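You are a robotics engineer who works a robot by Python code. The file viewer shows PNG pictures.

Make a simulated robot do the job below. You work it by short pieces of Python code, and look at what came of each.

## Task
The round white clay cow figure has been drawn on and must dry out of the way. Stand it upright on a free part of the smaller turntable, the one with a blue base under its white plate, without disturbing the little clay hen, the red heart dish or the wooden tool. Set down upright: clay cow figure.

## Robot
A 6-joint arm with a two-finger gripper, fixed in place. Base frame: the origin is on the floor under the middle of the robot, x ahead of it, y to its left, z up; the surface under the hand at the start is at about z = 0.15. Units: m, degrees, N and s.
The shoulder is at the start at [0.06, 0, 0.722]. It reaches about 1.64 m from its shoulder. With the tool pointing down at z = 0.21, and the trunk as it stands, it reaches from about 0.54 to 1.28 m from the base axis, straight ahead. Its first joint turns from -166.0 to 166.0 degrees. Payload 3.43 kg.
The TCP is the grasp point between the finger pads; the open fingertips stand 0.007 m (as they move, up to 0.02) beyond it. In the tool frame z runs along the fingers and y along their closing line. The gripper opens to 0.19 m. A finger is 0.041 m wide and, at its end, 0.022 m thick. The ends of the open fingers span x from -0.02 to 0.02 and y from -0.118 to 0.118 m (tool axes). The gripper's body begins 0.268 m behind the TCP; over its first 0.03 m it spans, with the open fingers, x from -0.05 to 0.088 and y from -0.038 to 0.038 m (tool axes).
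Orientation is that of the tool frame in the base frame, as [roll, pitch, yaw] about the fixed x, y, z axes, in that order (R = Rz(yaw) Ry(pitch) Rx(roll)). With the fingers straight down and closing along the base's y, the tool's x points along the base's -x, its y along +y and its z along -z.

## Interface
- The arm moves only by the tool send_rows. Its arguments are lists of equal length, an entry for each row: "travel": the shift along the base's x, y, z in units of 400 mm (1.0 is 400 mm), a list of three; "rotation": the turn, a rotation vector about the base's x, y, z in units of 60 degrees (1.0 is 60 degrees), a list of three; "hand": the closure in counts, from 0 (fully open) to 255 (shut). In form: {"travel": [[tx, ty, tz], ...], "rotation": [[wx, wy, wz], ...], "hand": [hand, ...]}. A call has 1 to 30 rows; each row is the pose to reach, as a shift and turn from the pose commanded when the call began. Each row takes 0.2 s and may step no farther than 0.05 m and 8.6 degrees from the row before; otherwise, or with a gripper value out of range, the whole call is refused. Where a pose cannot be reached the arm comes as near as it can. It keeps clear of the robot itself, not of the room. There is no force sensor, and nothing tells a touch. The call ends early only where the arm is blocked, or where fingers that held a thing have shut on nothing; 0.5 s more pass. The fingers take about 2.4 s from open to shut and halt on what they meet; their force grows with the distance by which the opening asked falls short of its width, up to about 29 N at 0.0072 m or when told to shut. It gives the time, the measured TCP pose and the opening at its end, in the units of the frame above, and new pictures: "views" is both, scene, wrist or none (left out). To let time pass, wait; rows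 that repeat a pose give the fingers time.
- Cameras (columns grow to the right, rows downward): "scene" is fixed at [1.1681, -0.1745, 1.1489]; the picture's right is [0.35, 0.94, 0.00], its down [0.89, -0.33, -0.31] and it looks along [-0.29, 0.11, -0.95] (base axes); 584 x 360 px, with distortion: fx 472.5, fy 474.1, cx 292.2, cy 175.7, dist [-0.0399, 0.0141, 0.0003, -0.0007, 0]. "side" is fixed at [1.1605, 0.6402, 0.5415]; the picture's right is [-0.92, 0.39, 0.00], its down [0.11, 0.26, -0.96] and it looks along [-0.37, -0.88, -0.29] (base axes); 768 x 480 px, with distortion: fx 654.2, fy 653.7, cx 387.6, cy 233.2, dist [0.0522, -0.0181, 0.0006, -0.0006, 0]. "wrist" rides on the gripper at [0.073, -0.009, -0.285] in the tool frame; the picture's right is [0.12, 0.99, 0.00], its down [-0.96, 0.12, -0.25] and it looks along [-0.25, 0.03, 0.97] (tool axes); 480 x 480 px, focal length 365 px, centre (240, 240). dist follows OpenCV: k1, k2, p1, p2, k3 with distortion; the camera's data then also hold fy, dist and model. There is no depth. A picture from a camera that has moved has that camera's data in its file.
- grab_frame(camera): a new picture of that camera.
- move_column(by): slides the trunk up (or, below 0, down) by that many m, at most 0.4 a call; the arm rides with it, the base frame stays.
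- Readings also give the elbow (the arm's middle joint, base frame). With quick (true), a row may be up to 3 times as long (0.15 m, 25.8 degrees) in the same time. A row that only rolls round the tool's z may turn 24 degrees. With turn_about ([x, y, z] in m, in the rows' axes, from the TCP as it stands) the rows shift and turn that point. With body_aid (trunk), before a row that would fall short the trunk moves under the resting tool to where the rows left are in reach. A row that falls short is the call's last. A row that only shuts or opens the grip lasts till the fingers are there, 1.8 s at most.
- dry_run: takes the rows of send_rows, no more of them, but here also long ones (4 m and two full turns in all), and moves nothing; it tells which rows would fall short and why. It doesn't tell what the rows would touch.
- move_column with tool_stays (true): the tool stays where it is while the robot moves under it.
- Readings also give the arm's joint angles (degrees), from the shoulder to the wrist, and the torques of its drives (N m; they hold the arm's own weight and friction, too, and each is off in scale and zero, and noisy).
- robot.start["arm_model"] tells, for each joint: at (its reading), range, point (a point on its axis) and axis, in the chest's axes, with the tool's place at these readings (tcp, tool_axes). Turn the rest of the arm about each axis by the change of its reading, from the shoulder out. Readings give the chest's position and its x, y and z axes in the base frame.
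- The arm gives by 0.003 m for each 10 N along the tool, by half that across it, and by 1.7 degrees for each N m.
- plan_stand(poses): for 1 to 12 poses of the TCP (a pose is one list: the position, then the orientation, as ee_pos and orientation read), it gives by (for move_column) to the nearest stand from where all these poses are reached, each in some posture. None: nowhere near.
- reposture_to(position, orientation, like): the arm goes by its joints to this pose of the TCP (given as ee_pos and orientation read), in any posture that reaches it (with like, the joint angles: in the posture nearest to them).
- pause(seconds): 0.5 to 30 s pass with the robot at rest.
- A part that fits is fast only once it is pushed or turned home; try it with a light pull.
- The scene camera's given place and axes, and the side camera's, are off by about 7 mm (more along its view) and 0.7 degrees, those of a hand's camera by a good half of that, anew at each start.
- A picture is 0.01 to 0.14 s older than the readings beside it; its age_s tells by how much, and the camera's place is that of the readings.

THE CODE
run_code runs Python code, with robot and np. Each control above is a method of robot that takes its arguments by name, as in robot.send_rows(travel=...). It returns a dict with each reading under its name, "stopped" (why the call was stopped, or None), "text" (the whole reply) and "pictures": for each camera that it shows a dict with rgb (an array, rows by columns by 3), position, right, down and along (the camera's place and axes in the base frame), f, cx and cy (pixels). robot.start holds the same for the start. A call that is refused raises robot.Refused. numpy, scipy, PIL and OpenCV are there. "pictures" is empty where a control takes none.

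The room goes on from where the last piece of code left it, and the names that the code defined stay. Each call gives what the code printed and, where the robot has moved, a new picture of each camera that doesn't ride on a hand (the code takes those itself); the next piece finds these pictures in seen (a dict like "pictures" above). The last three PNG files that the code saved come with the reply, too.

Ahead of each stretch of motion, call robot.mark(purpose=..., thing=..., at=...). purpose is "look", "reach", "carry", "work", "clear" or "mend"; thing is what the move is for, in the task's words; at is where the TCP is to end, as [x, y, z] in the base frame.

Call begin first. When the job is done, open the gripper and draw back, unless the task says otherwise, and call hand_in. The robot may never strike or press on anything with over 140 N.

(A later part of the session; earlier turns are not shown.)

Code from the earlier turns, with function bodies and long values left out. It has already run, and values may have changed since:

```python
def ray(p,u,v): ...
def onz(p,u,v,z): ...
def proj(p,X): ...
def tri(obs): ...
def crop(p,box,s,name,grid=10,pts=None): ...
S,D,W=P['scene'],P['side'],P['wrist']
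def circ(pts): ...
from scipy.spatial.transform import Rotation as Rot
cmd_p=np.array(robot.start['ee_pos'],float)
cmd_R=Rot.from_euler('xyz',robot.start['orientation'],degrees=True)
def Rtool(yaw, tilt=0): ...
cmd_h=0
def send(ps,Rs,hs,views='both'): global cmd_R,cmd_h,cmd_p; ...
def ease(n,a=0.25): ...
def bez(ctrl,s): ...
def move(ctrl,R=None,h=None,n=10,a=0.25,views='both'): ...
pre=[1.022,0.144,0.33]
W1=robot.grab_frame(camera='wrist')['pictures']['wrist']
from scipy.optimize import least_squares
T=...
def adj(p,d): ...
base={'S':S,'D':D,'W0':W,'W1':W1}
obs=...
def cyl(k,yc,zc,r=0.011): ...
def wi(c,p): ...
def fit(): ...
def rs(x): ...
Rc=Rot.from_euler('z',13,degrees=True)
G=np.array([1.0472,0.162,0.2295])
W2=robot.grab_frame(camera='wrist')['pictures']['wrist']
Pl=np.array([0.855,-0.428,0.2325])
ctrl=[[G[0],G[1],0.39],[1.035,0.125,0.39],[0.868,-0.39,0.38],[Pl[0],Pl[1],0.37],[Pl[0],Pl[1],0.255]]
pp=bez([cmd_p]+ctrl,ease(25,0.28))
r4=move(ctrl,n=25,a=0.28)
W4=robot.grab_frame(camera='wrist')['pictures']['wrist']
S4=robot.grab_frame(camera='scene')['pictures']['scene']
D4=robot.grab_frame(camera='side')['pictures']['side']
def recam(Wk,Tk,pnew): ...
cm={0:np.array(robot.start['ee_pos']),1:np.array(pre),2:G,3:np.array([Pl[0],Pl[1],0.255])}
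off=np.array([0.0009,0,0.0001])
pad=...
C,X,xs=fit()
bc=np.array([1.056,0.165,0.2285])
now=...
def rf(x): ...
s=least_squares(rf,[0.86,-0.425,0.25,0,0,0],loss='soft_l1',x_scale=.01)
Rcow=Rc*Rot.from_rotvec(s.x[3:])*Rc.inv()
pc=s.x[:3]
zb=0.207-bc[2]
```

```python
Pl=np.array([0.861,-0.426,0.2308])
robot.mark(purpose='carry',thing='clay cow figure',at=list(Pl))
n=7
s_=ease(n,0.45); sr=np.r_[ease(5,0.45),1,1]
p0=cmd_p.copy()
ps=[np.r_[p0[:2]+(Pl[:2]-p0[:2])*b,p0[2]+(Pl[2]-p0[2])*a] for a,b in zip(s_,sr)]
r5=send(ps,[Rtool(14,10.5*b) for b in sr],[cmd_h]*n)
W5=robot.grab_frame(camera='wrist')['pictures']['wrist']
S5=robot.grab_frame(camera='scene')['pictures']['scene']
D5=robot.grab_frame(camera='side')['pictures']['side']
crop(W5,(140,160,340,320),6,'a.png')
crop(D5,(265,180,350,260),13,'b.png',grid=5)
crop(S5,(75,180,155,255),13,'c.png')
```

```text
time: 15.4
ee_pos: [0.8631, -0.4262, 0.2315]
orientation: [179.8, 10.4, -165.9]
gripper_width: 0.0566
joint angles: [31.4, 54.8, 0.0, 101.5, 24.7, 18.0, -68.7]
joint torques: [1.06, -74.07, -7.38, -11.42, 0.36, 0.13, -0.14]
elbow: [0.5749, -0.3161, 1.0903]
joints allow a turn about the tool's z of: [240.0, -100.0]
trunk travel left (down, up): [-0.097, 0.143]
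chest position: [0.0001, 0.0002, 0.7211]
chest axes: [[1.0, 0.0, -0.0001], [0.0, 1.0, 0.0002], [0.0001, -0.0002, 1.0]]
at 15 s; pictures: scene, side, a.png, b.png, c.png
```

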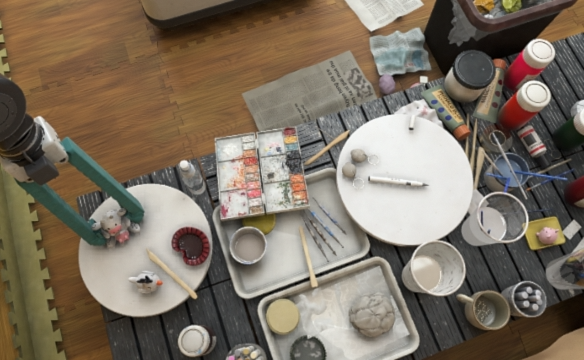

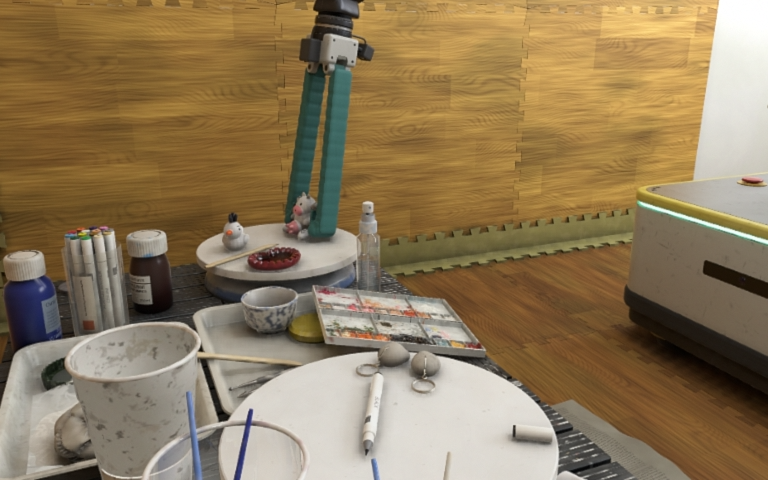

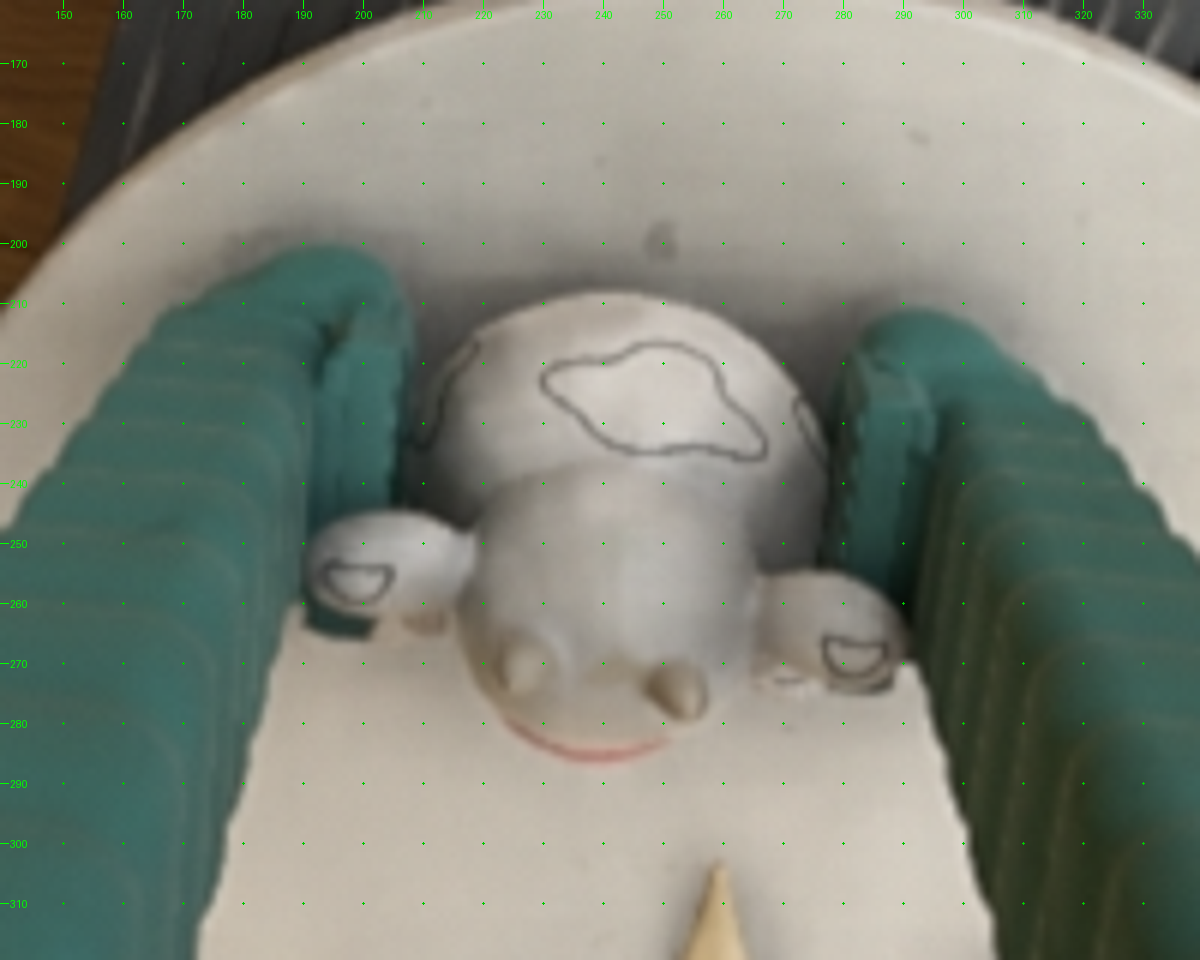

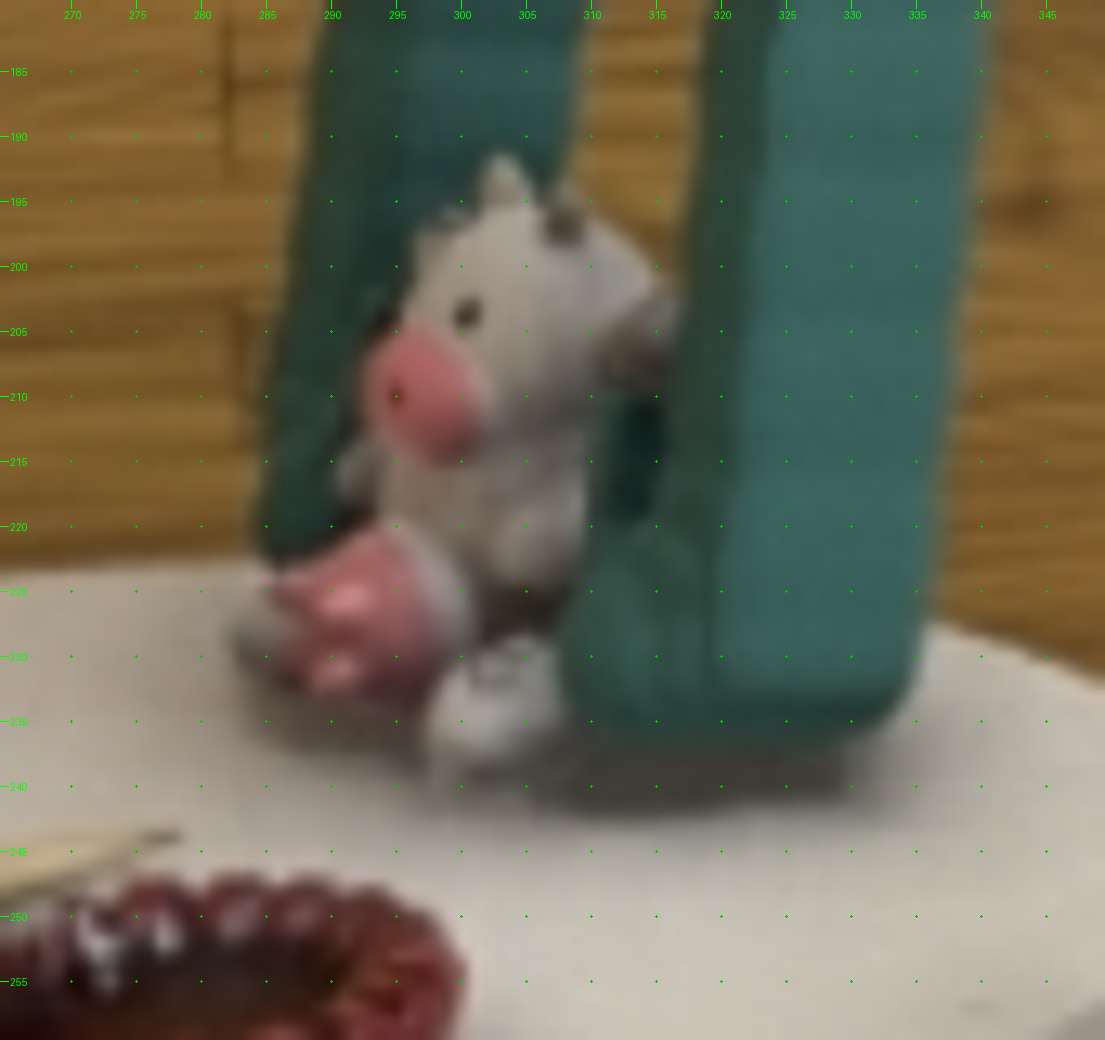

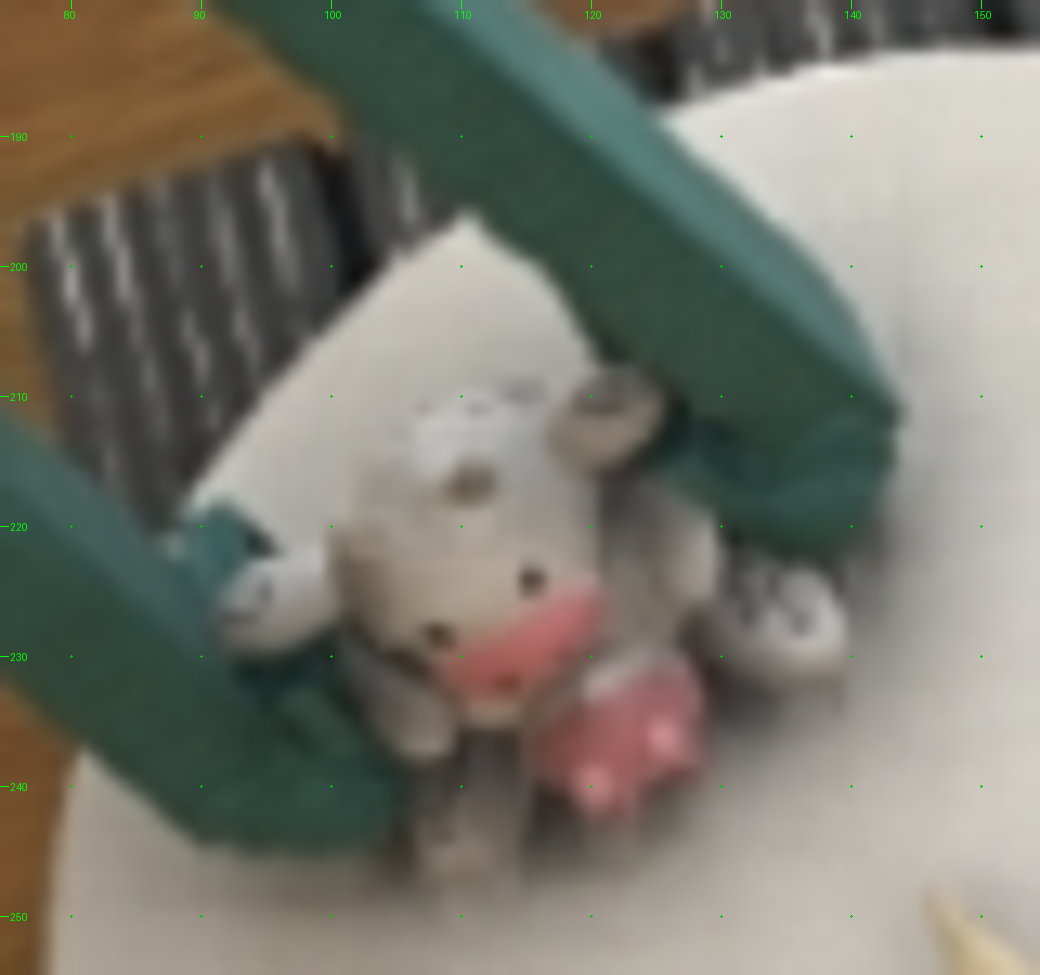

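```python
up=np.array([0.84,-0.431,0.40])
robot.mark(purpose='clear',thing='clay cow figure',at=list(up))
hs=[172,150,115]
ps=[cmd_p.copy()]*3+list(bez([cmd_p,up],ease(8,0.4)))
hs+= [115]*8
r6=send(ps,[cmd_R]*len(ps),hs)
W6=robot.grab_frame(camera='wrist')['pictures']['wrist']
S6=robot.grab_frame(camera='scene')['pictures']['scene']
D6=robot.grab_frame(camera='side')['pictures']['side']
crop(W6,(90,100,390,400),4,'a.png',grid=0)
crop(D6,(180,170,400,310),6,'b.png',grid=0)
crop(S6,(70,150,240,330),6,'c.png')
```

```text
time: 19.2
ee_pos: [0.8391, -0.4301, 0.3995]
orientation: [179.9, 10.4, -165.9]
gripper_width: 0.1038
joint angles: [32.4, 42.7, 0.0, 103.8, 16.6, 27.2, -60.8]
joint torques: [2.55, -66.66, -6.26, -14.55, 0.31, -0.1, -0.18]
elbow: [0.4927, -0.2747, 1.2064]
joints allow a turn about the tool's z of: [230.0, -110.0]
trunk travel left (down, up): [-0.097, 0.143]
chest position: [0.0001, 0.0003, 0.721]
chest axes: [[1.0, 0.0, -0.0001], [0.0, 1.0, 0.0002], [0.0001, -0.0002, 1.0]]
at 19 s; pictures: scene, side, a.png, b.png, c.png
```

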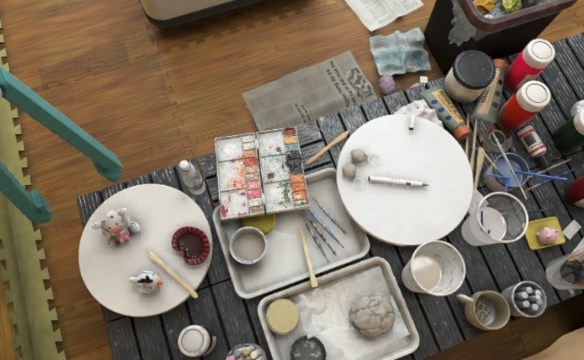

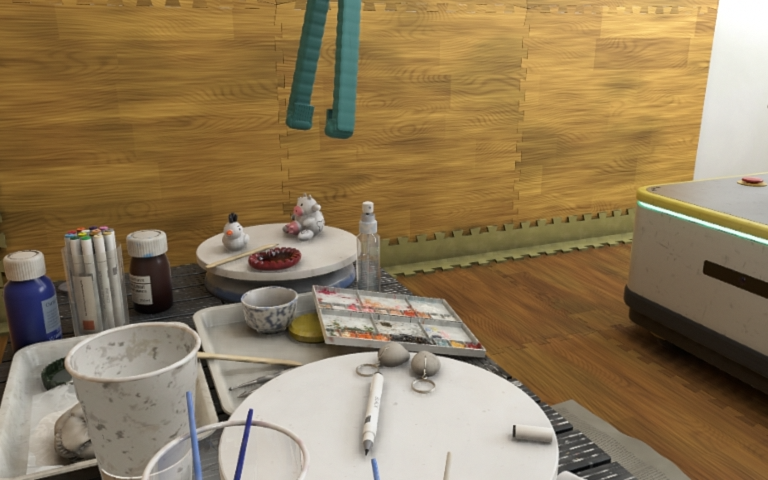

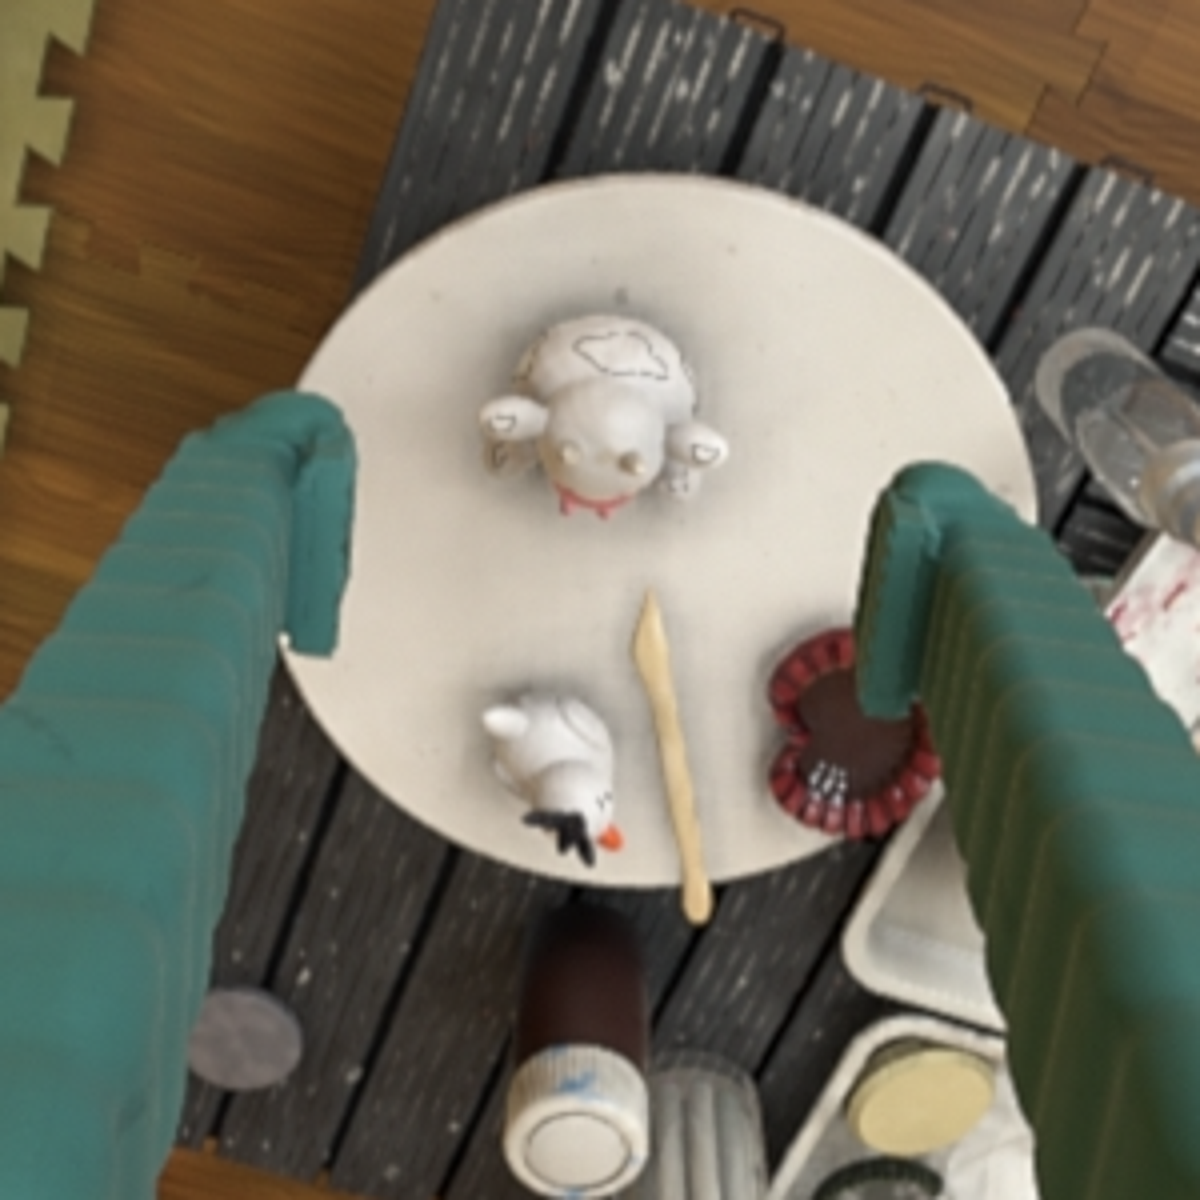

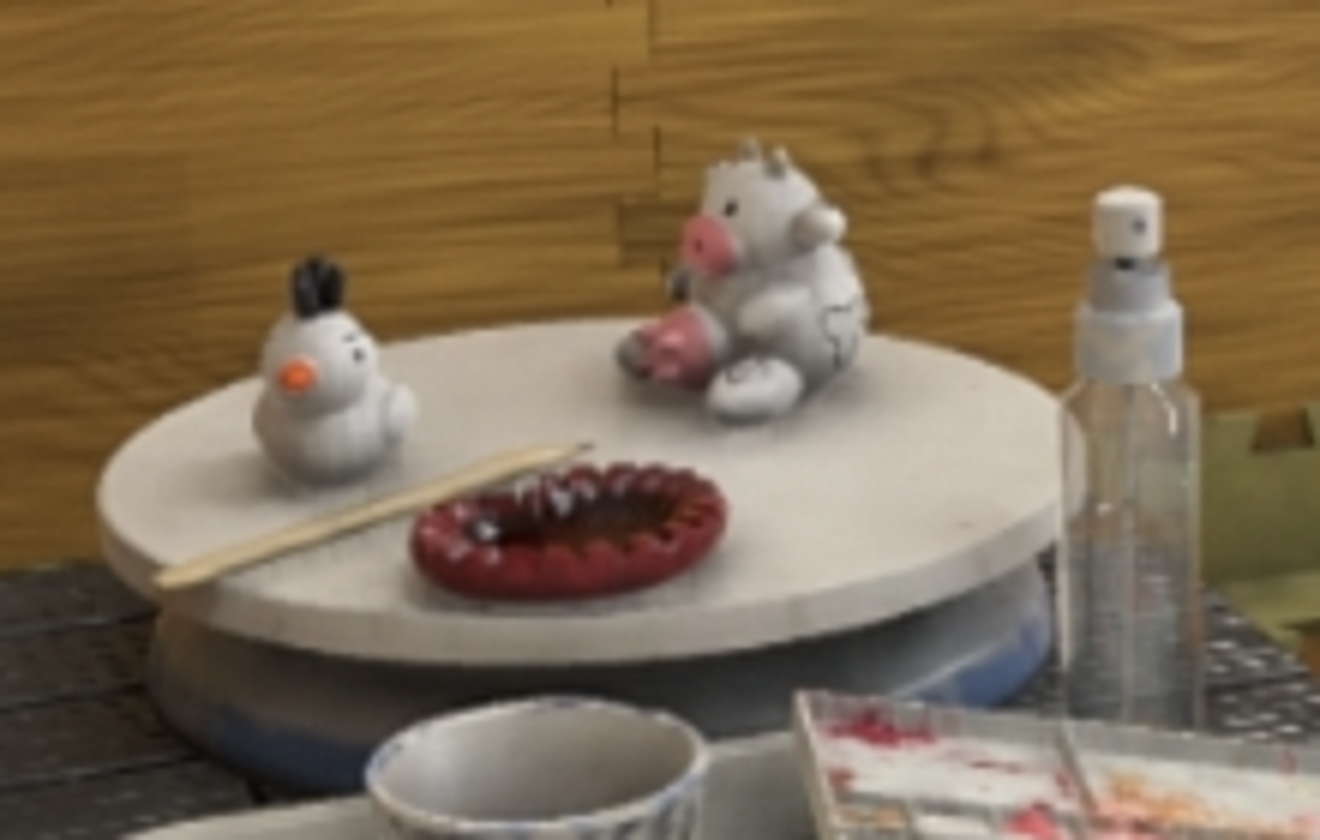

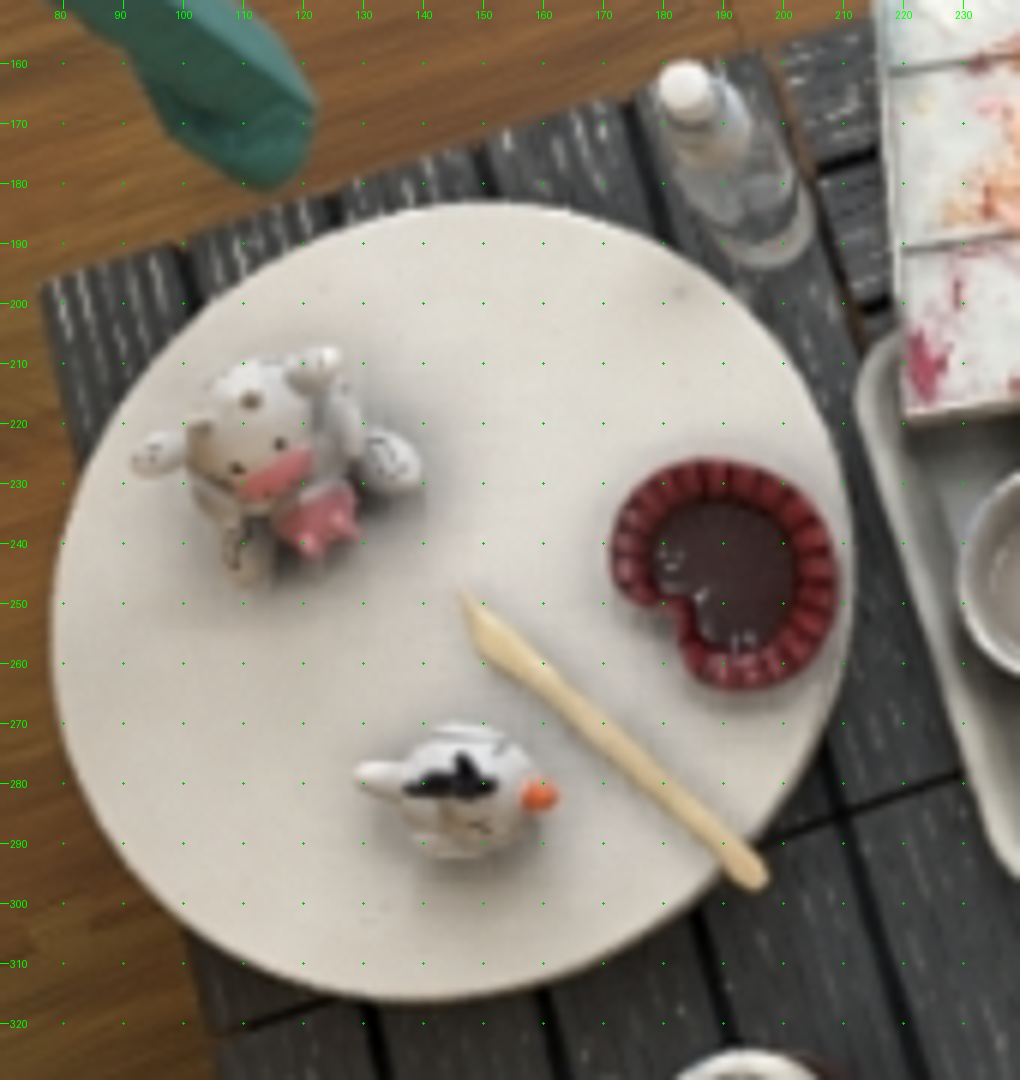

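```python
import time; time.sleep(1.5)
S7=robot.grab_frame(camera='scene')['pictures']['scene']
crop(S7,(70,150,240,330),6,'c.png')
C['W6']=adj(W6,xs[12:18])
f=lambda x,y:(90+x/4-.5,100+y/4-.5); g=lambda x,y:(180+x/6-.5,170+y/6-.5)
now=[('hornL','W6',*f(635,466)),('hornR','W6',*f(568,457)),('earLs','W6',*f(704,454)),('earRs','W6',*f(503,423)),('patchR','W6',*f(573,347)),('patchL','W6',*f(668,377)),('legLs_front','W6',*f(684,492)),
('eyeL','D',*g(731,208)),('hornR','D',*g(750,143)),('hornL','D',*g(779,155)),('legLs_front','D',*g(738,382)),
('eyeL','S',116,223.4),('hornL','S',111.2,216),('hornR','S',103,221),('earRs','S',95,225),('legLs_front','S',136,227.5)]
s=least_squares(rf,[0.86,-0.425,0.23,0,0,0],loss='soft_l1',x_scale=.01)
print(s.x[:3].round(4),np.degrees(s.x[3:]).round(1))
```

```text
[ 0.8647 -0.4259  0.229 ] [ 0.6 -0.2 -0.7]
at 19 s; pictures: c.png
```

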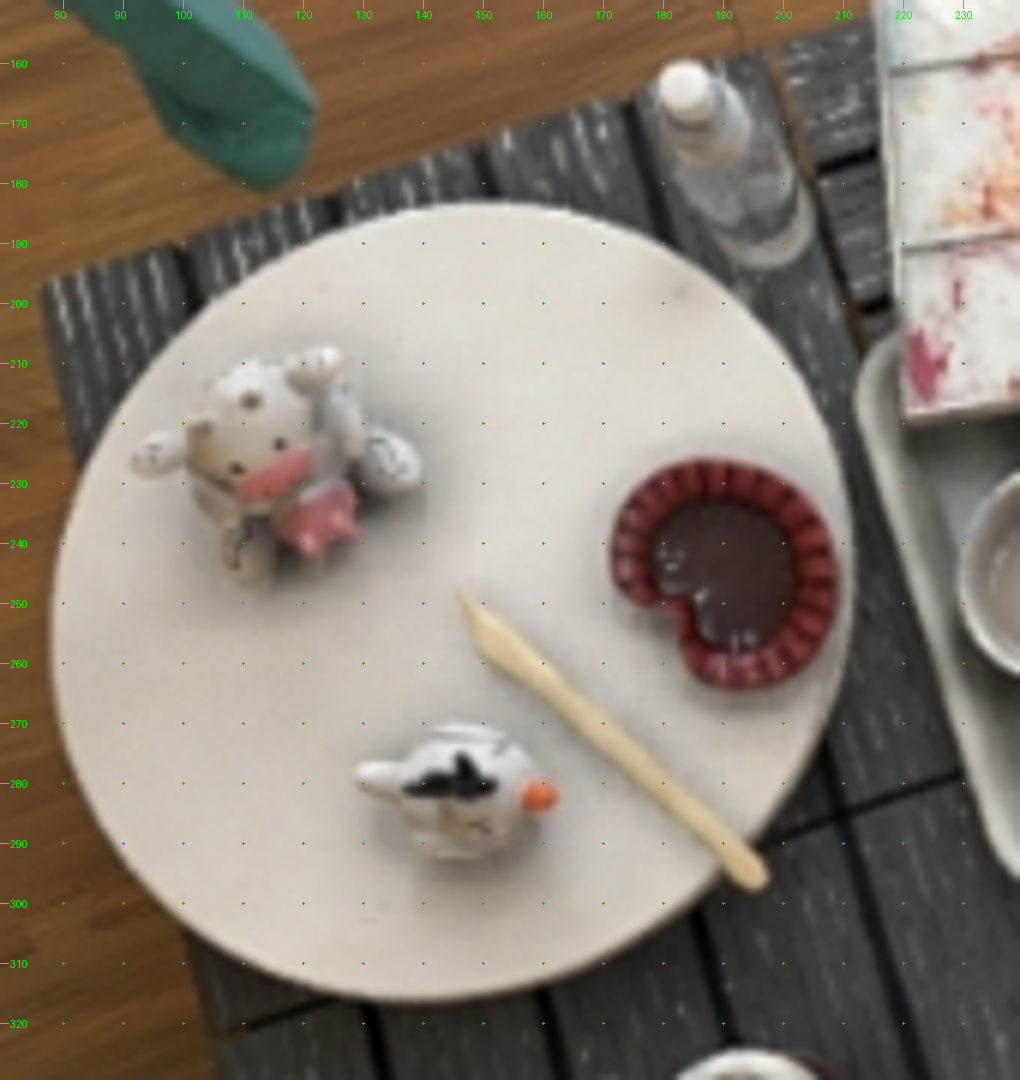

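Request:
hand_in()

```text
Handed in.
```

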